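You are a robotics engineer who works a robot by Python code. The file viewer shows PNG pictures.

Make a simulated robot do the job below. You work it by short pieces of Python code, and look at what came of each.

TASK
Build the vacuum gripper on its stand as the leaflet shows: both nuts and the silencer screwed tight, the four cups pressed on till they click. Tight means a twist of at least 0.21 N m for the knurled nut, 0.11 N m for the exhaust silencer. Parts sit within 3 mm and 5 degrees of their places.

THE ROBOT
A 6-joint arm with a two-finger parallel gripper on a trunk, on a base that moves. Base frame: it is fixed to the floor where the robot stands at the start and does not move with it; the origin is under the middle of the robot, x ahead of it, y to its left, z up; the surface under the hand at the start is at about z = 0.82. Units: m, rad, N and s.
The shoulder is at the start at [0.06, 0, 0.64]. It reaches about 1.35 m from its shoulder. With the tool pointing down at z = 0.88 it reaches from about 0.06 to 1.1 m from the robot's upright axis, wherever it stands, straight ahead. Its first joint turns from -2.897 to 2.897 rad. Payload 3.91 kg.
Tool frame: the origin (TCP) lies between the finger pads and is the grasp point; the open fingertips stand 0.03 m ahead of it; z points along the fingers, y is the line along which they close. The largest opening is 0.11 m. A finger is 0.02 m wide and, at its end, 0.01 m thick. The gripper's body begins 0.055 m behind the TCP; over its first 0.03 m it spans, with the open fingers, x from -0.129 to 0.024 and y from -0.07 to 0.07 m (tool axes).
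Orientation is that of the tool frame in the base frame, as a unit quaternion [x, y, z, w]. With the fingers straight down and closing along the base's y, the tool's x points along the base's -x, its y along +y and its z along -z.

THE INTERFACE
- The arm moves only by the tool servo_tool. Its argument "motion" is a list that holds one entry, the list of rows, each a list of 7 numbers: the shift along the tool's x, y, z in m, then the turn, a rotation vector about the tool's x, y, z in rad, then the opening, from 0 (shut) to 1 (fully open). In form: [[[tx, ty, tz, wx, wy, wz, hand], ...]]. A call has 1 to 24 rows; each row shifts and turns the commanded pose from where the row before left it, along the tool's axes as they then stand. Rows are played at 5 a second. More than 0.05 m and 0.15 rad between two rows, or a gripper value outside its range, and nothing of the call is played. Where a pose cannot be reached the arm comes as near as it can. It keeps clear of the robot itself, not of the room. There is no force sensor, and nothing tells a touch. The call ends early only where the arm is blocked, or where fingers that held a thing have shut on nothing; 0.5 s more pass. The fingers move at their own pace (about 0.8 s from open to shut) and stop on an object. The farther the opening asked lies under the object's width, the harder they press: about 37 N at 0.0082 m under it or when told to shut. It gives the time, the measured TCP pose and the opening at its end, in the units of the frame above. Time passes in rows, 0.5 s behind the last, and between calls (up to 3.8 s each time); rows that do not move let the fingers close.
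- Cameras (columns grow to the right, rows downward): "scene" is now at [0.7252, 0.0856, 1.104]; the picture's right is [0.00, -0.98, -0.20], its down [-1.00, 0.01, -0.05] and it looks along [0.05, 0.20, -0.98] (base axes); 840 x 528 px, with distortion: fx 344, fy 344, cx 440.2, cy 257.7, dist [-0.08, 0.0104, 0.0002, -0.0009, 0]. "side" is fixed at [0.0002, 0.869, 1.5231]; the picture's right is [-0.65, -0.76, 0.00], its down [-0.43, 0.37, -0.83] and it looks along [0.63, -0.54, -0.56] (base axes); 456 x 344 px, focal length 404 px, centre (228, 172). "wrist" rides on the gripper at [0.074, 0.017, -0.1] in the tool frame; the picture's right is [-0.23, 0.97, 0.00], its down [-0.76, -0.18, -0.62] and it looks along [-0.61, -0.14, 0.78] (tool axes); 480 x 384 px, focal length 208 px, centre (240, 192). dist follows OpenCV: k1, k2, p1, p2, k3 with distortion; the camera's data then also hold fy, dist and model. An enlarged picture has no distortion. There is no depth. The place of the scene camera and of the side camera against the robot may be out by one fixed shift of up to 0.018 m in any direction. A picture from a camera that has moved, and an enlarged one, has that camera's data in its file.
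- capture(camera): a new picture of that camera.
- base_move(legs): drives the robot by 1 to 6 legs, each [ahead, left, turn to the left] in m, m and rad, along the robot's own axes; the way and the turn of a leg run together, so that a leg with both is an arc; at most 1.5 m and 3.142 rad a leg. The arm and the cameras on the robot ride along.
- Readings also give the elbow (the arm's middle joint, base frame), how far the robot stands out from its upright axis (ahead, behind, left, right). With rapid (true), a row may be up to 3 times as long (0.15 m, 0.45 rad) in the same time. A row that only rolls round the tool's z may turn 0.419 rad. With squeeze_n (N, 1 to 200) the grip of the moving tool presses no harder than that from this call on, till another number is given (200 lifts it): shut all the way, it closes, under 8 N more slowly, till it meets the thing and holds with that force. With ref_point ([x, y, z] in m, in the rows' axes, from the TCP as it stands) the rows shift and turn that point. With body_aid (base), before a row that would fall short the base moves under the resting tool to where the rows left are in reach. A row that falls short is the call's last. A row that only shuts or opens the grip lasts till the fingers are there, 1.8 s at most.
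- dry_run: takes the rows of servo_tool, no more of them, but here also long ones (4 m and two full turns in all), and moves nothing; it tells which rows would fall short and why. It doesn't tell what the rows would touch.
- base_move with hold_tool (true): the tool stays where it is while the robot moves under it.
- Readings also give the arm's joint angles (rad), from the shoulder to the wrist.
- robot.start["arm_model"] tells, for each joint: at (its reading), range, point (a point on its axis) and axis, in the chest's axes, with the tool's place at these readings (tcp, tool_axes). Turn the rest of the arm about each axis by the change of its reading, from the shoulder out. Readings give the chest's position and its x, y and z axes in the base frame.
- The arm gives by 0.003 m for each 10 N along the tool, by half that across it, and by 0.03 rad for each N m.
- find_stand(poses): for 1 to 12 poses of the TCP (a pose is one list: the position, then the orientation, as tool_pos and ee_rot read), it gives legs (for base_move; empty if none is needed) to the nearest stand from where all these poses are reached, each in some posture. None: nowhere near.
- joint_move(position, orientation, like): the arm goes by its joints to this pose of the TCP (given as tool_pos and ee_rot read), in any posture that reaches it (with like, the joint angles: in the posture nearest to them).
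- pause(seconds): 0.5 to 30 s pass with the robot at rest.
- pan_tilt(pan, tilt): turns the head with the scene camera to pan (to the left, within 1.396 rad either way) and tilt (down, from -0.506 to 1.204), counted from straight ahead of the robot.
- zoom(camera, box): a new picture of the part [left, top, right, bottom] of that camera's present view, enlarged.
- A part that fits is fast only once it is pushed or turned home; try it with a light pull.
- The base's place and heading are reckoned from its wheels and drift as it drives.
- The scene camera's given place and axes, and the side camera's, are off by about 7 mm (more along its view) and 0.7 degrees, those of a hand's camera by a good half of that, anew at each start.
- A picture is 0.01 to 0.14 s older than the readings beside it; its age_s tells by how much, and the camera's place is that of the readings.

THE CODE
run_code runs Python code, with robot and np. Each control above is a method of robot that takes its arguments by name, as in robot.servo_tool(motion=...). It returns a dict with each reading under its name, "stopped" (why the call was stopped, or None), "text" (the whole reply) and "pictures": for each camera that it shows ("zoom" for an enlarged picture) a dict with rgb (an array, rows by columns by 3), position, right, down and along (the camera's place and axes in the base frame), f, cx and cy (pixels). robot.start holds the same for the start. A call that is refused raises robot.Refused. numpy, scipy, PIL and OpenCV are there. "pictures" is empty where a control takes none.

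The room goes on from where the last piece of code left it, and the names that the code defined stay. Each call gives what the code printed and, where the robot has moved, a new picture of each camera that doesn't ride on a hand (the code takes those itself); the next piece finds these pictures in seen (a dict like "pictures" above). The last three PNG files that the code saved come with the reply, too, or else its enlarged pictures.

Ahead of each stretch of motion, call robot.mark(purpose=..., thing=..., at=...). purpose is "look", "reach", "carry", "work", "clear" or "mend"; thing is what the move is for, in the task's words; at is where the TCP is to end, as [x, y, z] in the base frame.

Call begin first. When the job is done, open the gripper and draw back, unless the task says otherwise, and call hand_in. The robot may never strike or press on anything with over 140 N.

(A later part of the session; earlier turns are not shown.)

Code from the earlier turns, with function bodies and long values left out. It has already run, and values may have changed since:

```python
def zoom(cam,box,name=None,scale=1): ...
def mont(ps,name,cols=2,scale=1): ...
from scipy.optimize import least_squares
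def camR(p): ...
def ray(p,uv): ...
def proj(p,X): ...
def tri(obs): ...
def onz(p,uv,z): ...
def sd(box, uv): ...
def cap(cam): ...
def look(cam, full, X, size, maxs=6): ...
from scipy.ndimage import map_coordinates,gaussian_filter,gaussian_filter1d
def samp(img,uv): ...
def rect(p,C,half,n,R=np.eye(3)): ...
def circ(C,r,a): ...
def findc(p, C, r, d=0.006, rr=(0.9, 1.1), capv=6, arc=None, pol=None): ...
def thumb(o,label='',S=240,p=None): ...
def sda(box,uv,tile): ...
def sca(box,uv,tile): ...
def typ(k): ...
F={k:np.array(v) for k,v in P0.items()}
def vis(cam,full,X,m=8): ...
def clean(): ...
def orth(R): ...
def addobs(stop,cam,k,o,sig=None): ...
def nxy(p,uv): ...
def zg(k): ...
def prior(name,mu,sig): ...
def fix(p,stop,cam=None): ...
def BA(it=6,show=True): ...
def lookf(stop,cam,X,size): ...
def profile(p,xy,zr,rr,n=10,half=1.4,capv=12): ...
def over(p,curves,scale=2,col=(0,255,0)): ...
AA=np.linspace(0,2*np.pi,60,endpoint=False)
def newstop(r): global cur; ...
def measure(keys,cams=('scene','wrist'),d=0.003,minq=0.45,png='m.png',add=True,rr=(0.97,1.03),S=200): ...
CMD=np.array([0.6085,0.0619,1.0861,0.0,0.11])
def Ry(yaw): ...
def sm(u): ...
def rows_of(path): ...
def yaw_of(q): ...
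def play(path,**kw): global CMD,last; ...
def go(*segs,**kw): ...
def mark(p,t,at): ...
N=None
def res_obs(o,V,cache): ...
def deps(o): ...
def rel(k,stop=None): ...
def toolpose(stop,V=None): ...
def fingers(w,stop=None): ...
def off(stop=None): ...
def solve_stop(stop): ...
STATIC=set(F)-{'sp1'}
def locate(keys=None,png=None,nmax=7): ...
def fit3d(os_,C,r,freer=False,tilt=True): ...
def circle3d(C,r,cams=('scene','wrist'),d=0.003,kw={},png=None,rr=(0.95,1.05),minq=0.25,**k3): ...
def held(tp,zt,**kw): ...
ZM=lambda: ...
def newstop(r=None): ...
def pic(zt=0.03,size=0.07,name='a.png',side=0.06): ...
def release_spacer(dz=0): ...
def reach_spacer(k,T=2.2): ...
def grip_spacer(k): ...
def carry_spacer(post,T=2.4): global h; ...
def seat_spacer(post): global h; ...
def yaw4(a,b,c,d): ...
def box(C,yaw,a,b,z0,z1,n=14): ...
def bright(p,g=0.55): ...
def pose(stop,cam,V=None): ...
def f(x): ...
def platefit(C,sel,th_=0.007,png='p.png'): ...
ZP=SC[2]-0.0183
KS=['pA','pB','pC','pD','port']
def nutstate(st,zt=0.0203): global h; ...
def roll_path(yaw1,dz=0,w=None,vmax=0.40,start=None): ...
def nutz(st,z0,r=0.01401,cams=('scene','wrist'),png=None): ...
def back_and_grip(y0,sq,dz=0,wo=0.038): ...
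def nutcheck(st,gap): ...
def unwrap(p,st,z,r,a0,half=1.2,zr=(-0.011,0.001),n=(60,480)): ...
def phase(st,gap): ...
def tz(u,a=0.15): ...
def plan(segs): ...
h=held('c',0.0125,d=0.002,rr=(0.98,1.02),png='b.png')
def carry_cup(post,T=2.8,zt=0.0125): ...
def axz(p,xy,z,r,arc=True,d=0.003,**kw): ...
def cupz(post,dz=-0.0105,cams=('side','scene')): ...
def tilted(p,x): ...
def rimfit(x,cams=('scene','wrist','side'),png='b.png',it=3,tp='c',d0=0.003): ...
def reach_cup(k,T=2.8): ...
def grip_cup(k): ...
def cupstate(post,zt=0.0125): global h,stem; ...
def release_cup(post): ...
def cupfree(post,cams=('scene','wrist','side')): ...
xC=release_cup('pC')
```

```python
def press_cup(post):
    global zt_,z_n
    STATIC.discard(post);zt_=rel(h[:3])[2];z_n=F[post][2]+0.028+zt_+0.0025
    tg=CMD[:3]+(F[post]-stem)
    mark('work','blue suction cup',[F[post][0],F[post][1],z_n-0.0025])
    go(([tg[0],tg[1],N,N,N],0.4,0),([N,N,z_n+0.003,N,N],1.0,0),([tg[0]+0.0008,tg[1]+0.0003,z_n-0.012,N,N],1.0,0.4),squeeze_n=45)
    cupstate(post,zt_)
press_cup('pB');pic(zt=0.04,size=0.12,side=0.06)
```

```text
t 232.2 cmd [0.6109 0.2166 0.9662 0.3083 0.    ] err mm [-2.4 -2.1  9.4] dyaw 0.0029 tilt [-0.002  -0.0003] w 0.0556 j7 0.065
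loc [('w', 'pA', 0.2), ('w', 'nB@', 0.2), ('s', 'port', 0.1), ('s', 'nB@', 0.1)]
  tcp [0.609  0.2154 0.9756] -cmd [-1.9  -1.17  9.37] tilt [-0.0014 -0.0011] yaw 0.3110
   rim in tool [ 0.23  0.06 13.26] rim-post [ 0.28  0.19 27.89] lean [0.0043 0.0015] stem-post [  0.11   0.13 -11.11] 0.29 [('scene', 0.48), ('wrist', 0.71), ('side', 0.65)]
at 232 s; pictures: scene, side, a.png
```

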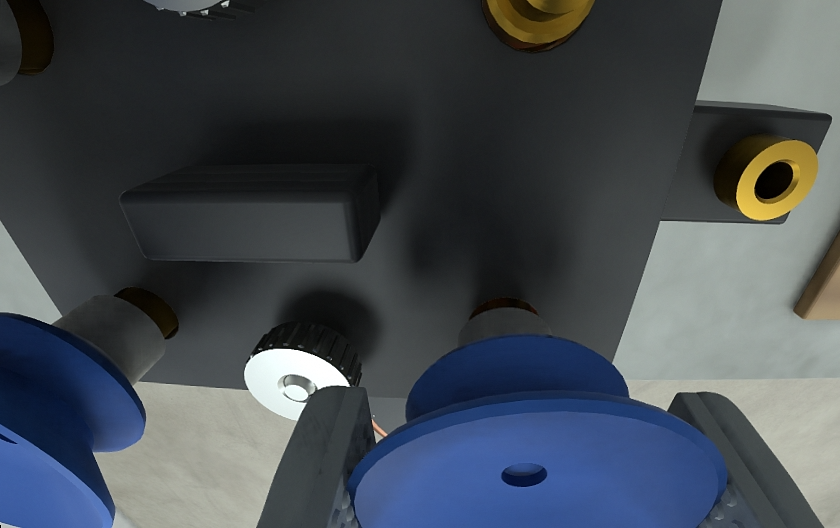

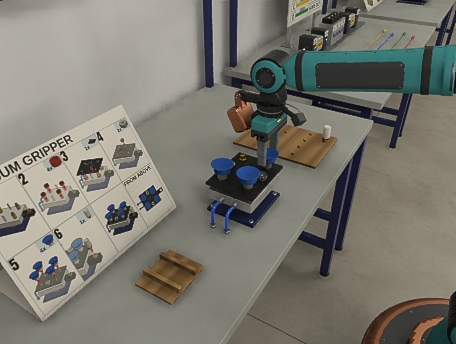

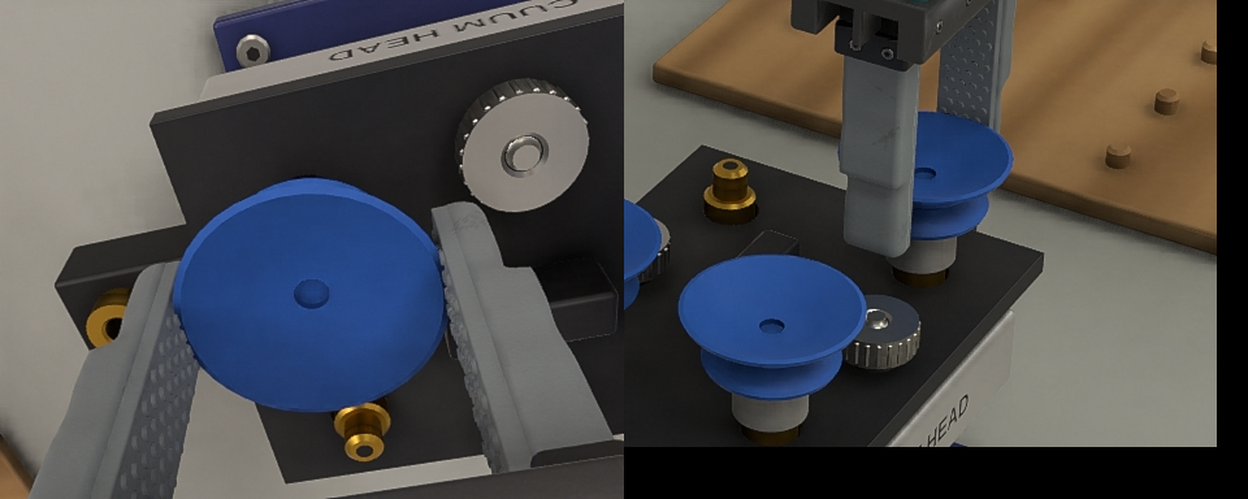

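```python
def pull_cup(post):
    e=(F[post]-h[:3])[:2]+[-0.0004,-0.0002]
    go(([CMD[0]+e[0],CMD[1]+e[1],toolpose(cur)[0][2]+0.005,N,N],0.8,0))
    cupstate(post,zt_)
    assert stem[2]-F[post][2]<-0.0107 and np.hypot(*h[3:5])<0.035
pull_cup('pB');xB=release_cup('pB')
assert xB[2]-F['pB'][2]<0.0283 and np.hypot(*xB[3:5])<0.035
OFF=np.array([0.0015,0.0008,0.0025])
reach_cup('c4',2.7);pic(zt=0.02,size=0.1,side=0.08)
```

```text
t 233.2 cmd [0.6102 0.2162 0.9806 0.3083 0.    ] err mm [-1.4 -1.6 -4.9] dyaw 0.0029 tilt [-0.0053 -0.0049] w 0.0556 j7 0.065
loc [('w', 'pA', 0.2), ('w', 'nB@', 0.2), ('s', 'port', 0.1), ('s', 'nB@', 0.1)]
  tcp [0.6093 0.2155 0.9757] -cmd [-0.95 -0.65 -4.95] tilt [-0.0067 -0.0037] yaw 0.3109
   rim in tool [ 0.23  0.06 13.26] rim-post [ 0.48  0.28 27.94] lean [0.0097 0.0041] stem-post [  0.1    0.12 -11.05] 0.31 [('scene', 0.47), ('wrist', 0.71), ('side', 0.66)]
t 234.8 cmd [0.6102 0.2162 1.012  0.3083 0.069 ] err mm [-1.1 -0.9 -1.4] dyaw 0.0029 tilt [ 0.0003 -0.002 ] w 0.0695 j7 0.066
loc [('w', 'pA', 0.2), ('w', 'port', 0.2), ('w', 'nB@', 0.2), ('s', 'port', 0.2), ('s', 'nB@', 0.2)]
  tcp [0.6083 0.2158 1.0101] -cmd [-1.94 -0.4  -1.85] tilt [ 0.0012 -0.0019] yaw 0.3107
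cup on pB rim - post [ 0.38  0.29 28.07] foot -10.93 lean [0.0096 0.0078] deg 0.7 0.29 [('scene', 0.98), ('wrist', 1.0), ('side', 0.82)]
t 239.2 cmd [ 0.8951 -0.0634  0.8833  0.3083  0.069 ] err mm [-0.3 -1.2 -3.4] dyaw 0.0029 tilt [0. 0.] w 0.0695 j7 -0.387
loc [('w', 'c4', 0.1)]
  tcp [ 0.8947 -0.0644  0.8802] -cmd [-0.38 -1.   -3.  ] tilt [0.0002 0.    ] yaw 0.3112
c4 in tool [ 1.0088  0.539  11.9958]
at 239 s; pictures: scene, side, b.png, a.png
```

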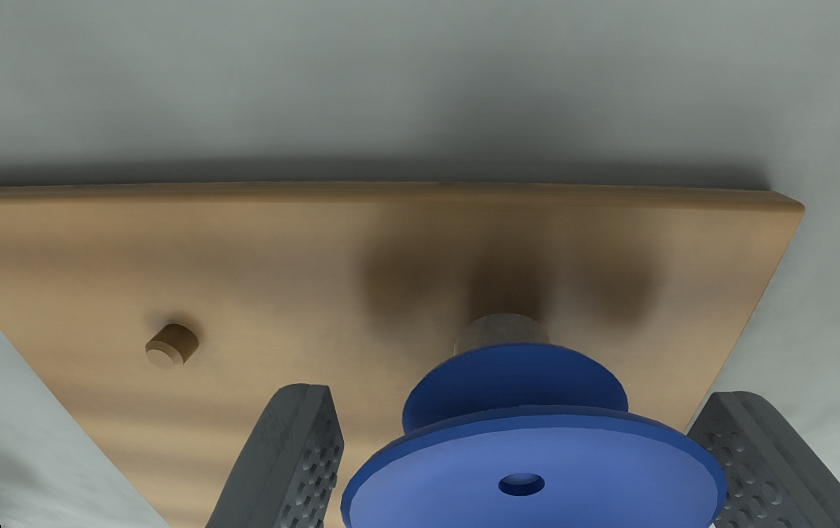

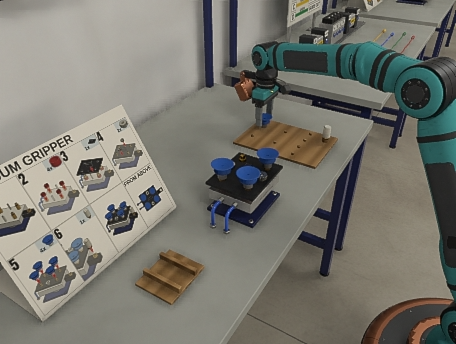

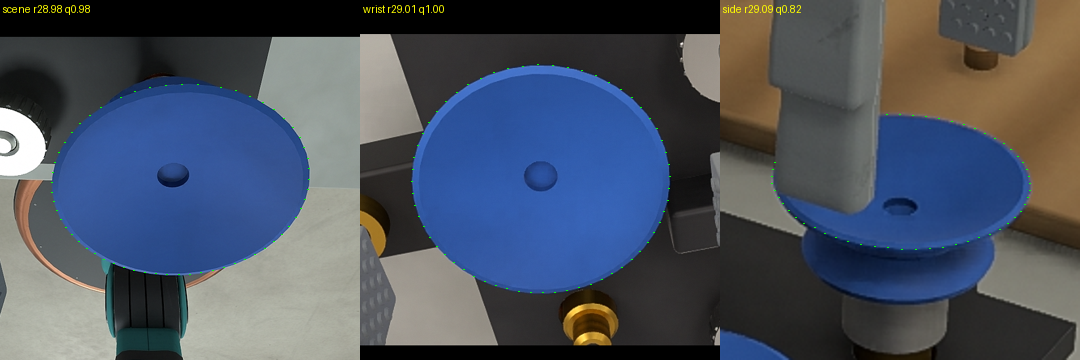

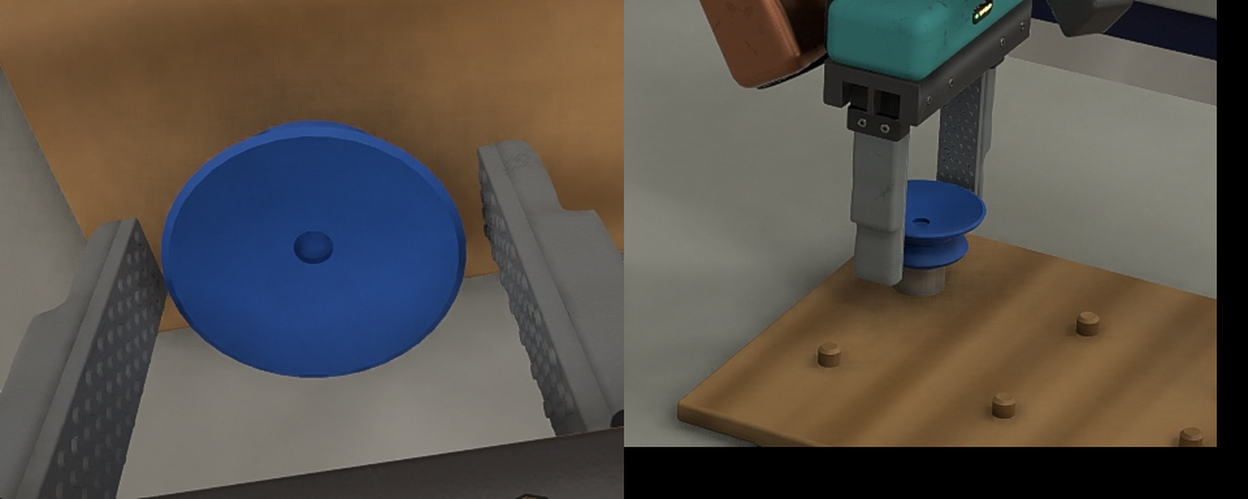

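```python
grip_cup('c4');OFF=np.array([0.0015,0.0005,0.003])
carry_cup('pA',2.6,0.012);pic(zt=0.04,size=0.12,side=0.08)
```

```text
t 241.1 cmd [ 0.8951 -0.0634  0.8833  0.3083  0.    ] err mm [-1.1  0.5 -2.7] dyaw 0.0029 tilt [-0.0023  0.0017] w 0.0566 j7 -0.387
t 245.9 cmd [0.6804 0.2381 0.9934 0.3083 0.    ] err mm [-1.5  0.2 -3.5] dyaw 0.0029 tilt [0. 0.] w 0.0566 j7 0.058
loc [('w', 'port', 0.2), ('w', 'nA@', 0.1), ('s', 'port', 0.2), ('s', 'nA@', 0.2)]
  tcp [0.6789 0.2388 0.9901] -cmd [-1.57  0.65 -3.35] tilt [-0.002  -0.0014] yaw 0.3107
   rim in tool [ 1.41  0.05 11.43] rim-post [-1.46  0.75 44.22] lean [0.0003 0.0045] stem-post [-1.47  0.57  5.22] 0.27 [('scene', 0.52), ('wrist', 0.88), ('side', 0.57)]
at 246 s; pictures: scene, side, a.png
```

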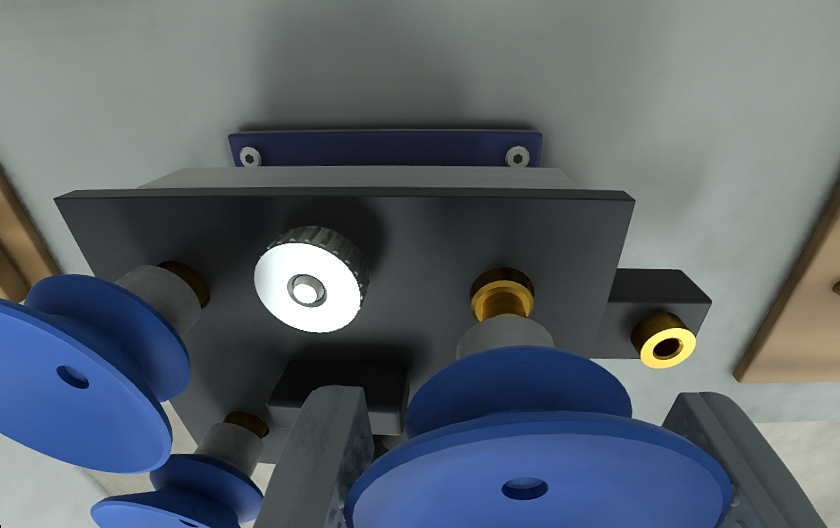

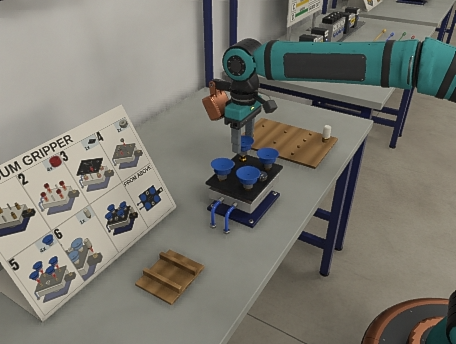

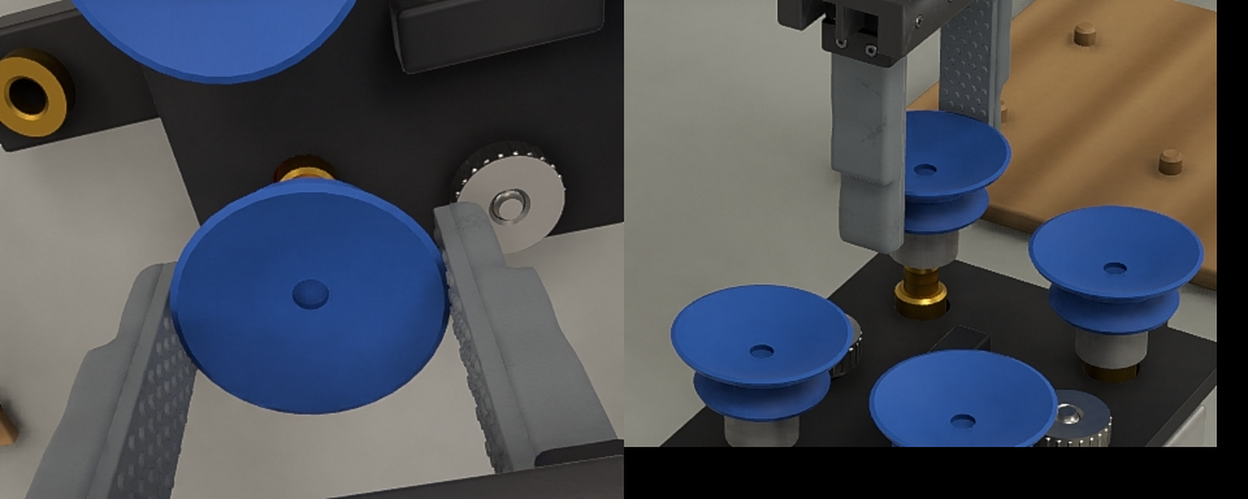

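```python
press_cup('pA');assert stem[2]-F['pA'][2]<-0.0108
pull_cup('pA');xA=release_cup('pA')
p=lookf(cur,'side',F['sil']-[0,0,0.028],0.05)
print(F['sil'],F['port'],[tuple(map(float,x)) for x in profile(p,F['sil'],(0.825,0.888),(0.009,0.014),n=8)])
L=np.linspace(0,1,30)[:,None]
im=over(p,[F['sil']-L*[0,0,0.056]]+[circ(F['sil']-[0,0,z],r,AA) for z,r in((0.003,0.0125),(0.036,0.0125),(0.056,0.012))],4)
mont([im[300:1080,560:1260]],'a.png',cols=1);clean()
```

```text
t 248.0 cmd [0.6827 0.2379 0.9644 0.3083 0.    ] err mm [-1.7  0.8 10.5] dyaw 0.0049 tilt [0.0014 0.0043] w 0.0554 j7 0.054
loc [('w', 'port', 0.2), ('w', 'nA@', 0.2), ('s', 'port', 0.1)]
  tcp [0.6804 0.238  0.9737] -cmd [-2.25  0.17  9.3 ] tilt [0.0005 0.0034] yaw 0.3114
   rim in tool [ 1.41  0.06 11.39] rim-post [ 0.17  0.06 27.84] lean [0.0039 0.0015] stem-post [  0.02  -0.   -11.16] 0.3 [('scene', 0.48), ('wrist', 0.84), ('side', 0.58)]
t 249.0 cmd [0.6821 0.2376 0.9787 0.3083 0.    ] err mm [-1.7  0.8 -4.9] dyaw 0.0029 tilt [-0.0102  0.0004] w 0.0554 j7 0.054
loc [('w', 'port', 0.2), ('w', 'nA@', 0.2), ('s', 'port', 0.2), ('s', 'nA@', 0.1)]
  tcp [0.681  0.2382 0.9738] -cmd [-1.11  0.61 -4.88] tilt [-0.011  -0.0013] yaw 0.3110
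   rim in tool [ 1.41  0.06 11.38] rim-post [ 0.6  0.2 28. ] lean [0.0159 0.0057] stem-post [ -0.01  -0.03 -11.  ] 0.27 [('scene', 0.47), ('wrist', 0.83), ('side', 0.58)]
t 250.6 cmd [0.6821 0.2376 1.012  0.3083 0.069 ] err mm [-0.3 -0.  -3.2] dyaw 0.0029 tilt [0.0017 0.0023] w 0.0694 j7 0.054
loc [('w', 'port', 0.2), ('w', 'nA@', 0.2), ('s', 'port', 0.1), ('s', 'nA@', 0.2), ('s', 'nB@', 0.2)]
  tcp [0.6809 0.2374 1.0083] -cmd [-1.28 -0.2  -3.72] tilt [-0.0015  0.0013] yaw 0.3112
cup on pA rim - post [ 0.51  0.2  28.03] foot -10.97 lean [0.0148 0.0068] deg 0.9 0.22 [('scene', 0.98), ('wrist', 1.0), ('side', 0.78)]
[ 0.6839 -0.1468  0.8853] [0.6659 0.1569 0.9002] [(848.4, 12.5, 5.5), (845.8, 9.8, 4.0), (882.0, 12.1, 4.0), (846.2, 10.4, 4.0), (843.6, 9.4, 4.0), (845.4, 9.0, 4.0), (829.2, 11.9, 3.3), (885.2, 9.3, 3.0)]
at 251 s; pictures: scene, side, b.png, a.png
```

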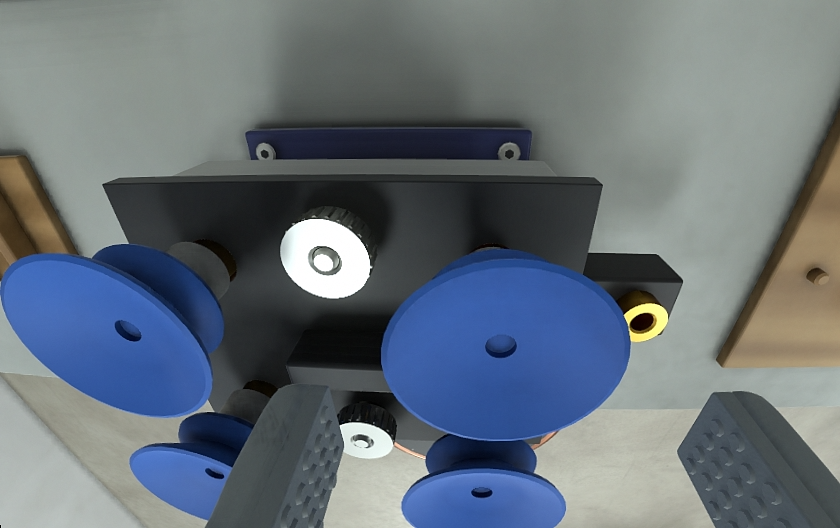

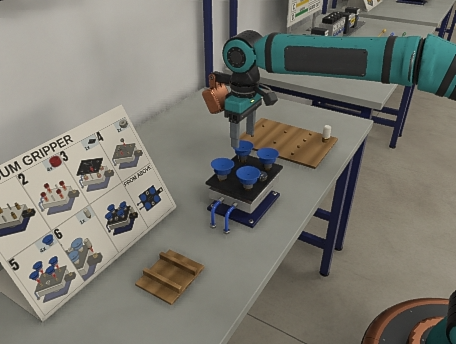

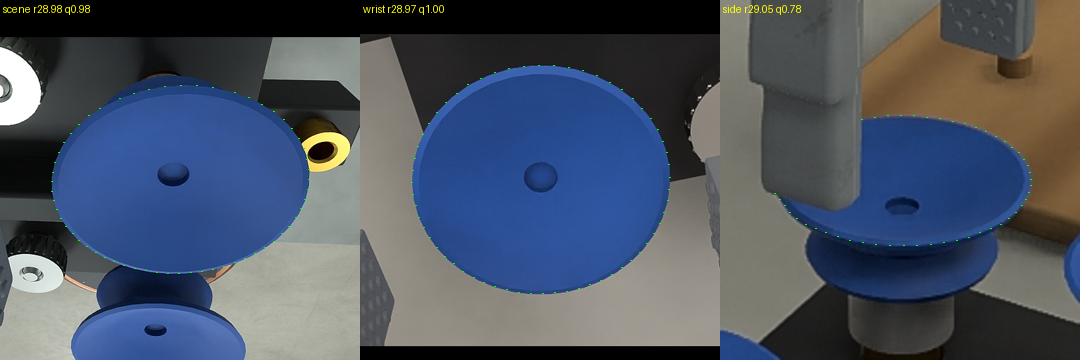

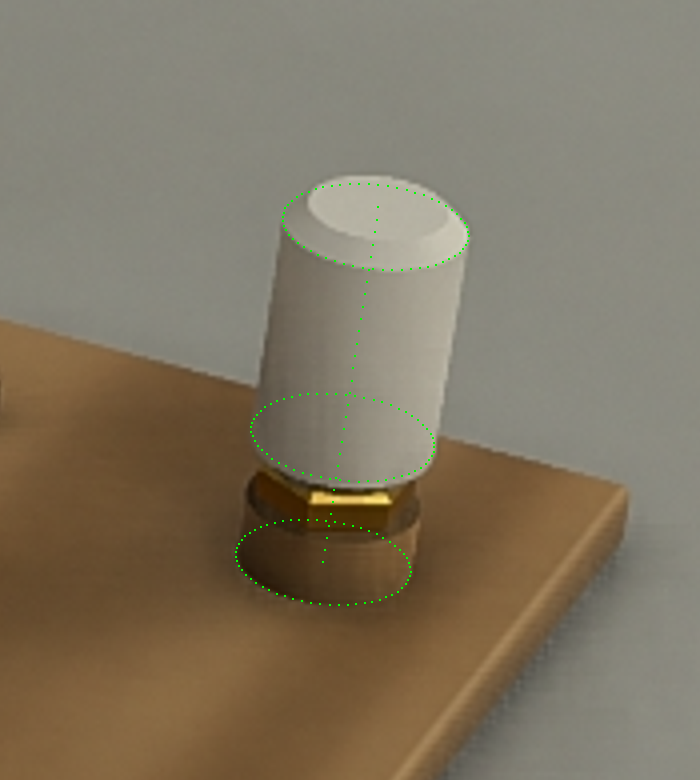

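```python
OFF=np.array([0.0008,0.0008,0.003])
tg=F['sil']+[0,0,0.008]+OFF
mark('reach','exhaust silencer',tg-OFF)
path=plan([([tg[0],tg[1],N,1.85,0.038],2.8,0),([N,N,0.936,N,N],1.0,1.0),([N,N,tg[2],N,N],0.8,0.2)])
d=robot.dry_run(motion=[rows_of(path)]);assert 'every row' in d['text'],d['text']
play(path);newstop()
x,rms,q=rimfit(np.r_[F['sil'],0,0,0.0095],cams=('wrist','scene'),tp='sil',d0=0.004);print(rel(x[:3])*1e3,x,rms,q)
pic(zt=0.03,size=0.08,side=0.06)
```

```text
t 255.1 cmd [ 0.6847 -0.146   0.8963  1.85    0.038 ] err mm [-0.4  0.7 -2.1] dyaw -0.0026 tilt [-0.0048  0.0036] w 0.0387 j7 -2.08
[0.2018 0.9267 8.254 ] [ 0.6831 -0.1472  0.8851  0.0012 -0.0001  0.0094] 0.27 [('wrist', 0.87)]
at 255 s; pictures: scene, side, b.png, a.png
```

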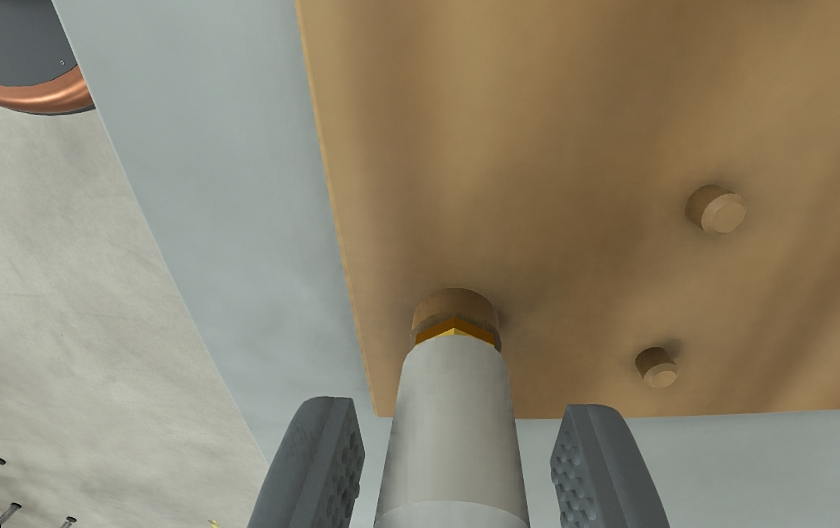

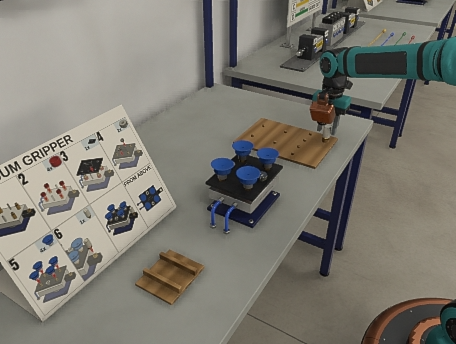

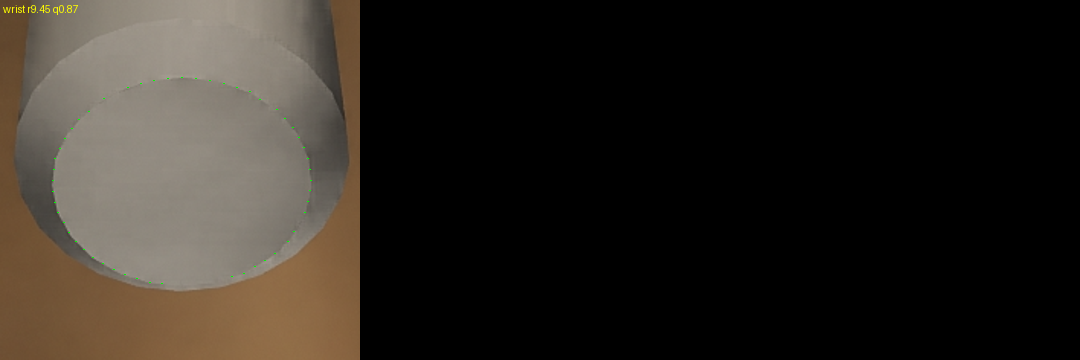

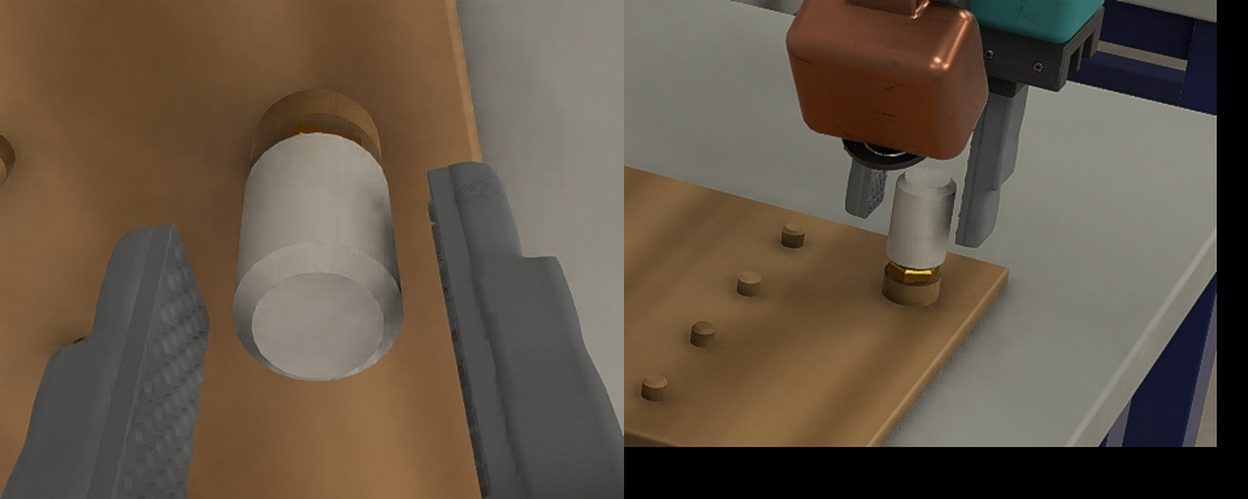

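```python
STATIC.discard('sil')
for k,xx in(('cA@',xA),('cB@',xB),('cC@',xC)):
    F[k]=xx[:3].copy()
e=(x[:3]-toolpose(cur)[0])[:2]
go(([CMD[0]+e[0],CMD[1]+e[1],N,N,0.032],0.2,0),([N,N,N,N,0.0],0.2,0),squeeze_n=12)
assert 0.022<last['width']<0.026
tg=F['port']+OFF;hz=0.977
mark('carry','exhaust silencer',[tg[0],tg[1],0.96])
go(([N,N,hz+0.015,N,N],1.0,0),([tg[0],tg[1],N,3.10,N],2.4,0.5),([N,N,hz,N,N],0.6,0.3))
newstop();locate(['port','nA@','nB@'])
xs,rms,q=rimfit(np.r_[toolpose(cur)[0]-[0,0,0.008],0,0,0.0095],cams=('wrist',),tp='sil',d0=0.002);print(rel(xs[:3])*1e3,(xs[:3]-F['port'])*1e3,xs[3:5],rms,q)
pic(zt=0.06,size=0.08,side=0.06)
mont([lookf(cur,'scene',F['port']+[0,0,0.008],0.035)],'b.png',cols=1,scale=1.3);clean()
```

```text
t 256.5 cmd [ 0.6839 -0.1464  0.8963  1.85    0.    ] err mm [-1.6  0.1 -2.2] dyaw -0.0026 tilt [-0.004 -0.002] w 0.0241 j7 -2.077
t 260.6 cmd [0.6667 0.1577 0.977  3.1    0.    ] err mm [ 1.1  0.  -1.4] dyaw -0.0064 tilt [0.    0.002] w 0.0241 j7 -2.843
loc [('w', 'port', 0.2), ('s', 'port', 0.2)]
  tcp [0.6679 0.158  0.9751] -cmd [ 1.25  0.29 -1.95] tilt [0.0008 0.0018] yaw 3.0935
[0.3206 0.1285 8.6936] [ 2.3715  0.9646 66.1274] [-0.0017 -0.0053] 0.22 [('wrist', 0.93)]
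at 261 s; pictures: scene, side, a.png, b.png
```

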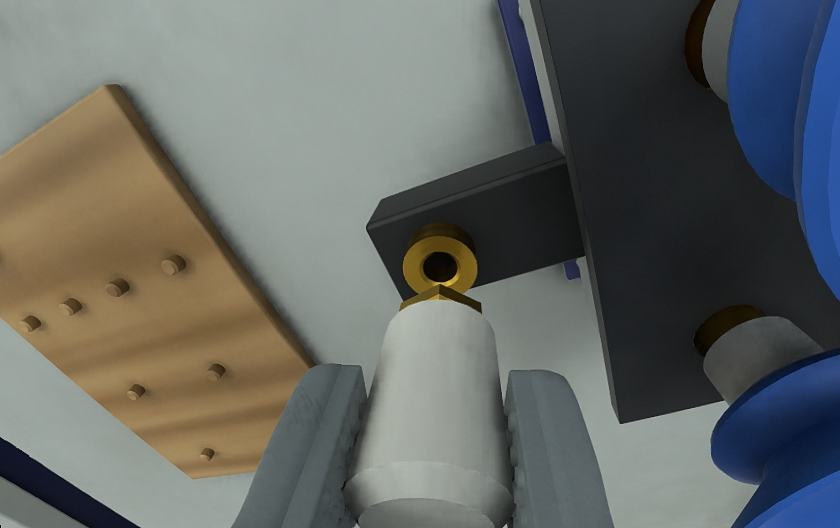

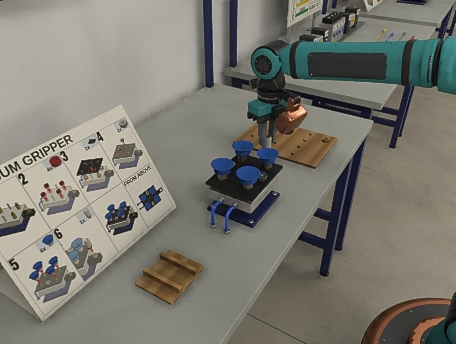

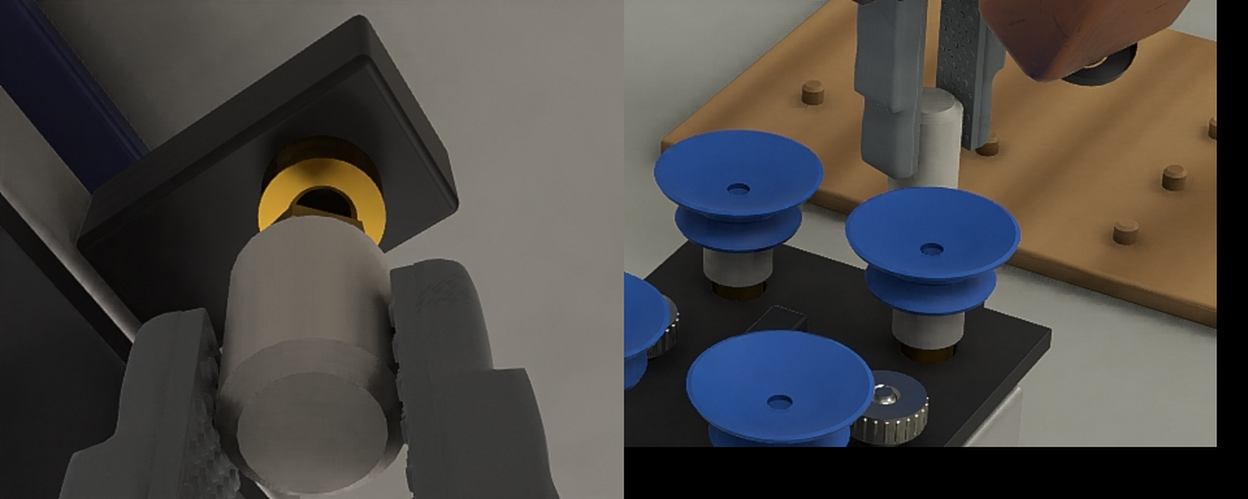

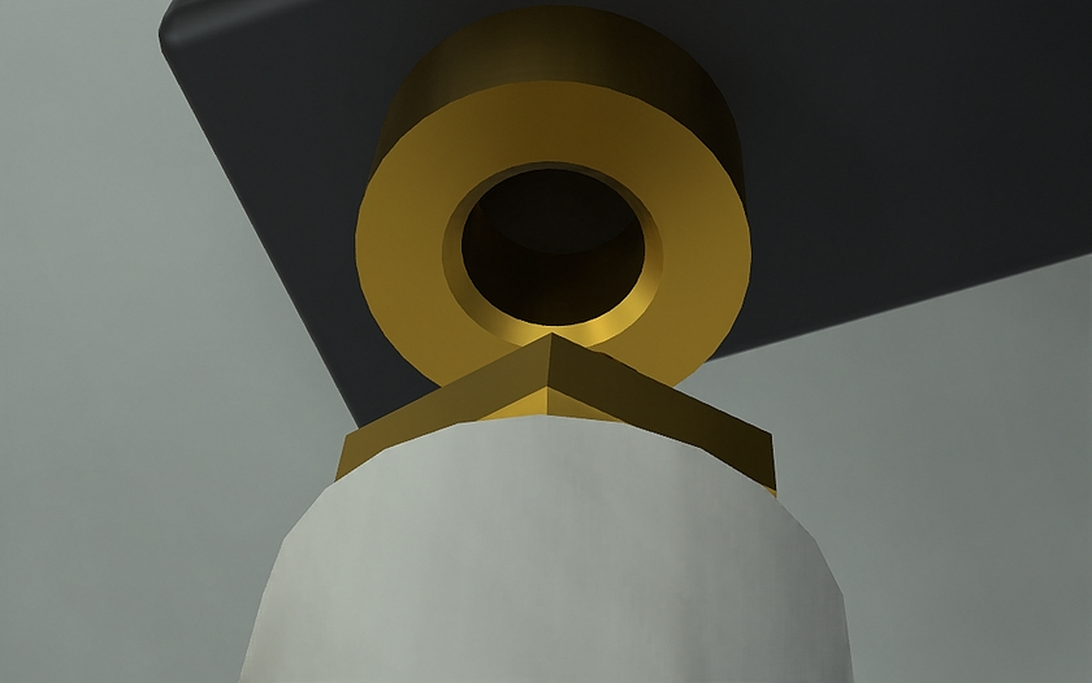

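```python
def silstate(zt=0.0087,new=True):
    global xs,xb
    if new: newstop();locate(['port','nA@','nB@'])
    xs,rms,q=rimfit(np.r_[toolpose(cur)[0]-[0,0,zt],0,0,0.0095],cams=('wrist',),tp='sil',d0=0.003,png=None)
    C=xs[:3]-[0,0,0.037];os_=[]
    for cam in('scene','wrist'):
        p=lookf(cur,cam,C,0.035);a0=np.arctan2(*(p['position'][:2]-C[:2])[::-1])
        o=findc(p,C,0.0124,d=0.002,rr=(0.99,1.01),arc=(a0-1.3,a0+1.3),capv=10)
        if o and o['q']>0.3: os_.append(o)
    xb,r2=fit3d(os_,C,0.0124,tilt=False)
    print('   top in tool',(rel(xs[:3])*1e3).round(2),'top-port',((xs[:3]-F['port'])*1e3).round(2),'lean',xs[3:5],'| lower edge-port',((xb[:3]-F['port'])*1e3).round(2),round(r2,2),[round(float(o['q']),2) for o in os_]);clean()
silstate(new=False)
p=lookf(cur,'scene',F['port']+[0,0,0.008],0.035)
uv=np.array([(345,434),(552,332),(772,433)])/1.3
def f(x):
    a=x[4]+np.array([-1,0,1])*np.pi/3*sg;return (proj(p,circ([x[0],x[1],x[2]],x[3],a))-uv).ravel()
for sg in(1,-1):
    for zz in(0.046,0.047,0.048):
        s=least_squares(lambda y:f([y[0],y[1],xs[2]-zz,y[2],y[3]]),[*xb[:2],0.011,3.1],x_scale=[1e-3]*3+[.1]);print(sg,zz,(s.x[:2]-F['port'][:2])*1e3,s.x[2:],np.abs(s.fun).max())
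print([tuple(map(float,x)) for x in profile(p,F['port'],(0.885,0.895),(0.0105,0.0115),n=2)],F['port'])
mont([p],'a.png',cols=1,scale=0.5);clean()
```

```text
top in tool [0.3  0.13 8.72] top-port [ 2.35  0.97 66.1 ] lean [-0.0021 -0.0071] | lower edge-port [ 2.16  1.21 28.68] 0.39 [0.85, 0.89]
1 0.046 [-11.0788   1.5706] [-0.0095  3.1026] 96.88742976720934
1 0.047 [-10.4541   1.4919] [-0.0096  3.1026] 96.88742829642635
1 0.048 [-9.8294  1.4131] [-0.0098  3.1026] 96.88742696563341
-1 0.046 [2.6393 1.1772] [0.0112 3.1244] 0.7457148435747456
-1 0.047 [3.4702 1.0925] [0.0113 3.1244] 0.7457148454037679
-1 0.048 [4.301  1.0079] [0.0115 3.1244] 0.7457148471466439
[(890.2, 11.0, 2.4), (894.0, 11.0, 0.6)] [0.6659 0.1569 0.9002]
at 261 s; pictures: a.png
```

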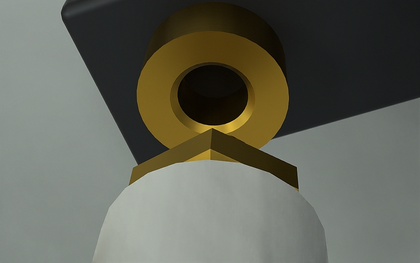

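```python
OFF=off().copy()
tg=CMD[:3]+[-0.0021,-0.0013,-0.0188]
mark('carry','exhaust silencer',tg-OFF)
go(([tg[0],tg[1],N,N,N],0.4,0),([N,N,tg[2],N,N],1.6,0.3))
silstate();pic(zt=0.05,size=0.08,side=0.06)
```

```text
t 262.5 cmd [0.6646 0.1564 0.9582 3.1    0.    ] err mm [1.  0.8 2.5] dyaw -0.0084 tilt [0.0021 0.0039] w 0.0241 j7 -2.843
loc [('w', 'port', 0.1), ('s', 'port', 0.2)]
  tcp [0.6647 0.1569 0.9605] -cmd [0.12 0.46 2.33] tilt [0.002  0.0036] yaw 3.0917
   top in tool [1.36 0.01 8.71] top-port [ 0.19 -0.08 51.6 ] lean [-0.0032 -0.0005] | lower edge-port [ 0.01 -0.02 14.12] 0.39 [0.88, 0.98]
at 263 s; pictures: scene, side, a.png
```

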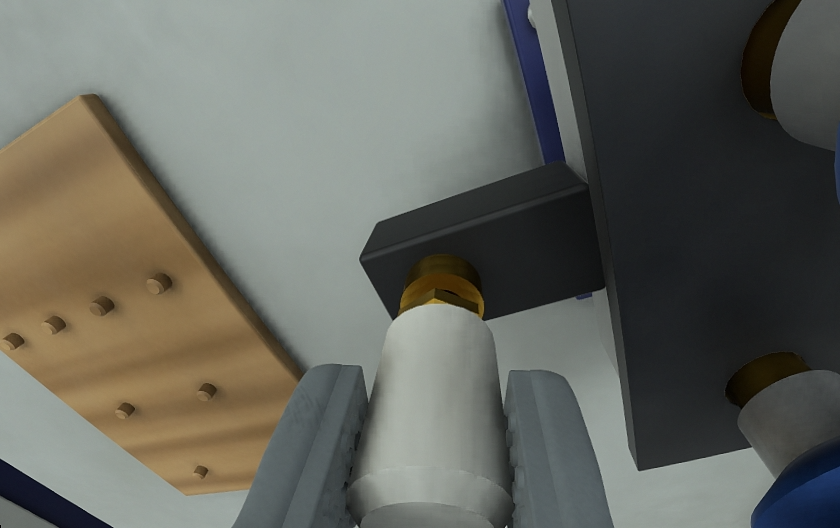

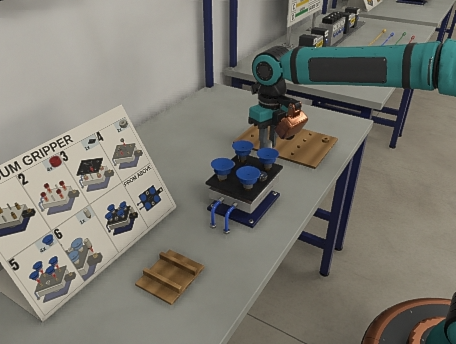

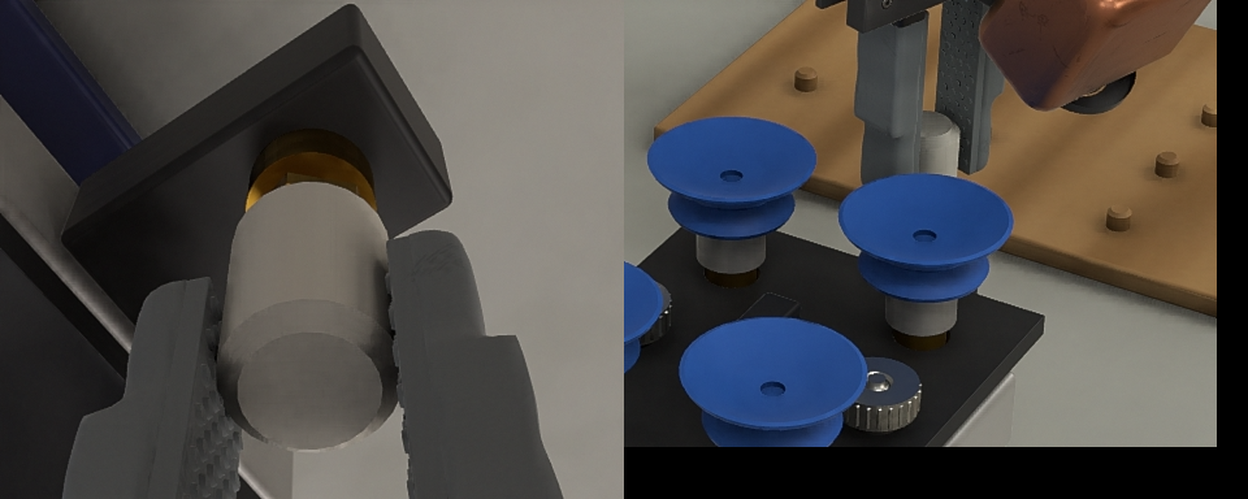

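```python
def hexphase(png=None):
    z=xb[2]-0.008;C=np.r_[F['port'][:2],z];p=bright(lookf(cur,'scene',C,0.025));c=p['position']
    im=gaussian_filter(p['rgb'].astype(np.float32),(1,1,0));gy=np.gradient(im,axis=0);gx=np.gradient(im,axis=1);best=[]
    a0=np.arctan2(*(c[:2]-C[:2])[::-1]);A=a0+np.linspace(-0.8,0.8,60)
    def hx(ph,A,zz):
        d=(A-ph)%(np.pi/3)-np.pi/6;r=0.011*np.cos(np.pi/6)/np.cos(d);return np.c_[C[0]+r*np.cos(A),C[1]+r*np.sin(A),zz+0*A]
    for ph in np.arange(0,np.pi/3,0.005):
        for dz in np.arange(-0.0005,0.00051,0.0001):
            uv=proj(p,hx(ph,A,z+dz));t=proj(p,hx(ph,A+0.002,z+dz))-uv;t/=np.linalg.norm(t,axis=1)[:,None];X=samp(gx,uv);Y=samp(gy,uv)
            s=np.linalg.norm(X*t[:,1:2]-Y*t[:,0:1],axis=1)-2*np.linalg.norm(X*t[:,0:1]+Y*t[:,1:2],axis=1)
            best.append((np.sqrt(np.clip(s,0,12)).mean(),ph,dz))
    s,ph,dz=max(best);print('   hex phase %.3f gap %.2f score %.1f'%(ph,(z+dz-F['port'][2])*1e3,s))
    if png: mont([over(p,[hx(ph,A[::2],z+dz)],1)],png,cols=1)
    clean();return ph
ph0=hexphase()
c=CMD.copy();c[:2]=F['port'][:2]+[0.0001,0.0];c[2]+=0.001
path=np.vstack([c,roll_path(-2.60,0,start=c)])
d=robot.dry_run(motion=[rows_of(path)]);assert 'every row' in d['text'],d['text']
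mark('work','exhaust silencer',[*F['port'][:2],0.954])
play(path);OFF=np.array([0,0,0.001]);silstate();ph=hexphase('b.png');print('if no slip',(ph0-5.7)%(np.pi/3));pic(zt=0.05,size=0.08,side=0.06)
```

```text
hex phase 0.075 gap 6.22 score 3.0
t 266.4 cmd [ 0.666   0.1569  0.9592 -2.6     0.    ] err mm [ 0.  -1.8  0. ] dyaw -0.0031 tilt [ 0.0011 -0.0039] w 0.0242 j7 2.857
loc [('w', 'port', 0.2), ('w', 'nA@', 0.2), ('w', 'nB@', 0.2), ('s', 'port', 0.2)]
  tcp [0.6654 0.1567 0.958 ] -cmd [-0.58 -0.15 -1.22] tilt [-0.0005 -0.0038] yaw -2.5923
   top in tool [0.67 0.09 7.43] top-port [ 0.14  0.09 50.32] lean [0.0002 0.0006] | lower edge-port [ 0.02  0.01 13.02] 0.52 [0.39, 0.96]
   hex phase 0.720 gap 5.02 score 3.4
if no slip 0.6581853071795858
at 266 s; pictures: scene, side, b.png, a.png
```

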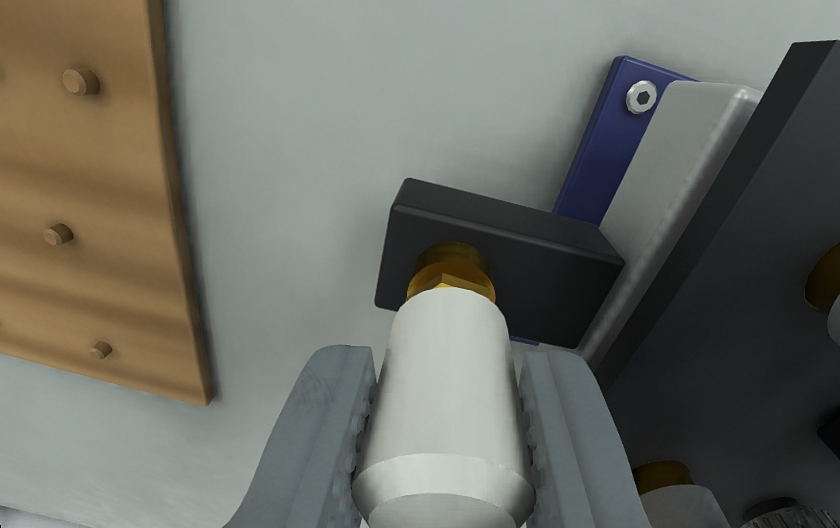

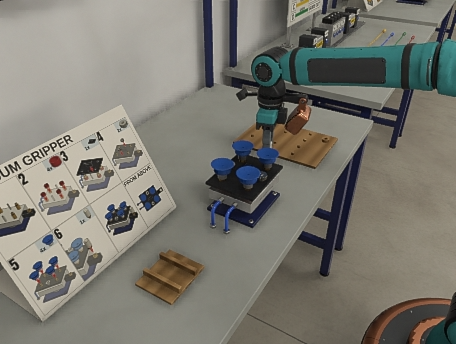

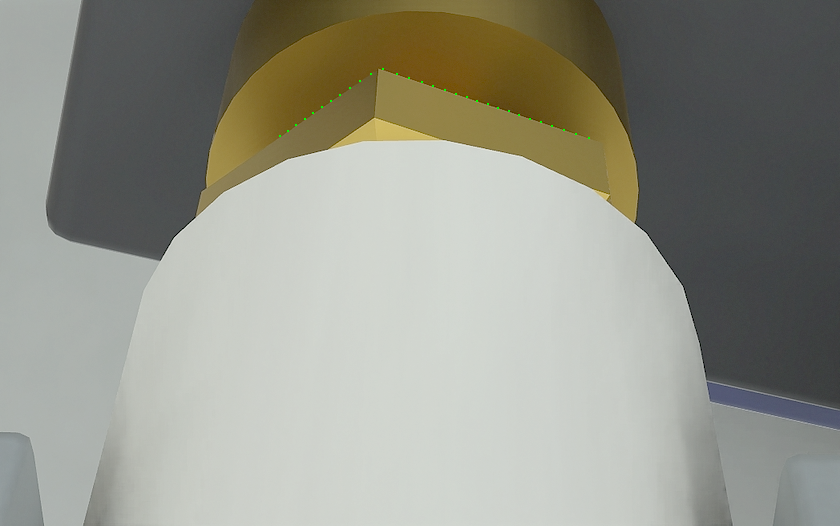

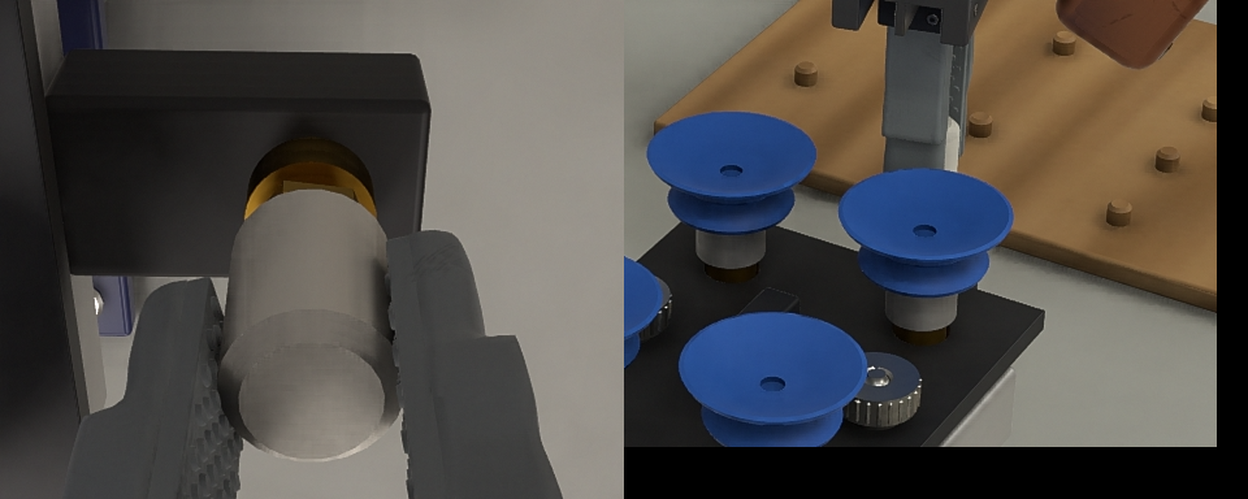

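```python
OFF=np.array([0,0,0.002])
for i in range(3):
    zprev=xs[2]
    back_and_grip(3.11,12,0.0008,wo=0.035)
    play(roll_path(-2.60,-0.0013));OFF=CMD[:3]-np.r_[F['port'][:2],last['tool_pos'][2]]
    silstate(last['tool_pos'][2]-zprev+0.0013);ph0=ph;ph=hexphase('b.png');print('if no slip %.3f'%((ph0-5.71)%(np.pi/3)))
    assert 0.001<zprev-xs[2]<0.0016
pic(zt=0.05,size=0.08,side=0.06)
```

```text
t 271.7 cmd [0.666  0.1569 0.96   3.11   0.    ] err mm [ 0.   0.1 -1.6] dyaw 0.0036 tilt [-0.004   0.0001] w 0.0238 j7 -2.857
t 275.6 cmd [ 0.666   0.1569  0.9587 -2.6     0.    ] err mm [ 0.   0.4 -1.9] dyaw -0.0051 tilt [-0.0028 -0.0049] w 0.0241 j7 2.859
loc [('w', 'port', 0.2), ('w', 'nB@', 0.2)]
  tcp [0.6658 0.1571 0.9564] -cmd [-0.13  0.16 -2.3 ] tilt [-0.0016 -0.0049] yaw -2.5977
   top in tool [0.29 0.1  6.79] top-port [ 0.26  0.19 49.37] lean [-0.0012  0.0009] | lower edge-port [ 0.1   0.07 11.99] 0.41 [0.9, 0.94]
   hex phase 0.245 gap 4.19 score 2.8
if no slip 0.246
Traceback (most recent call last):
  File "code84", line 8, in <module>
    assert 0.001<zprev-xs[2]<0.0016
           ^^^^^^^^^^^^^^^^^^^^^^^^
AssertionError
at 276 s; pictures: scene, side, b.png
```

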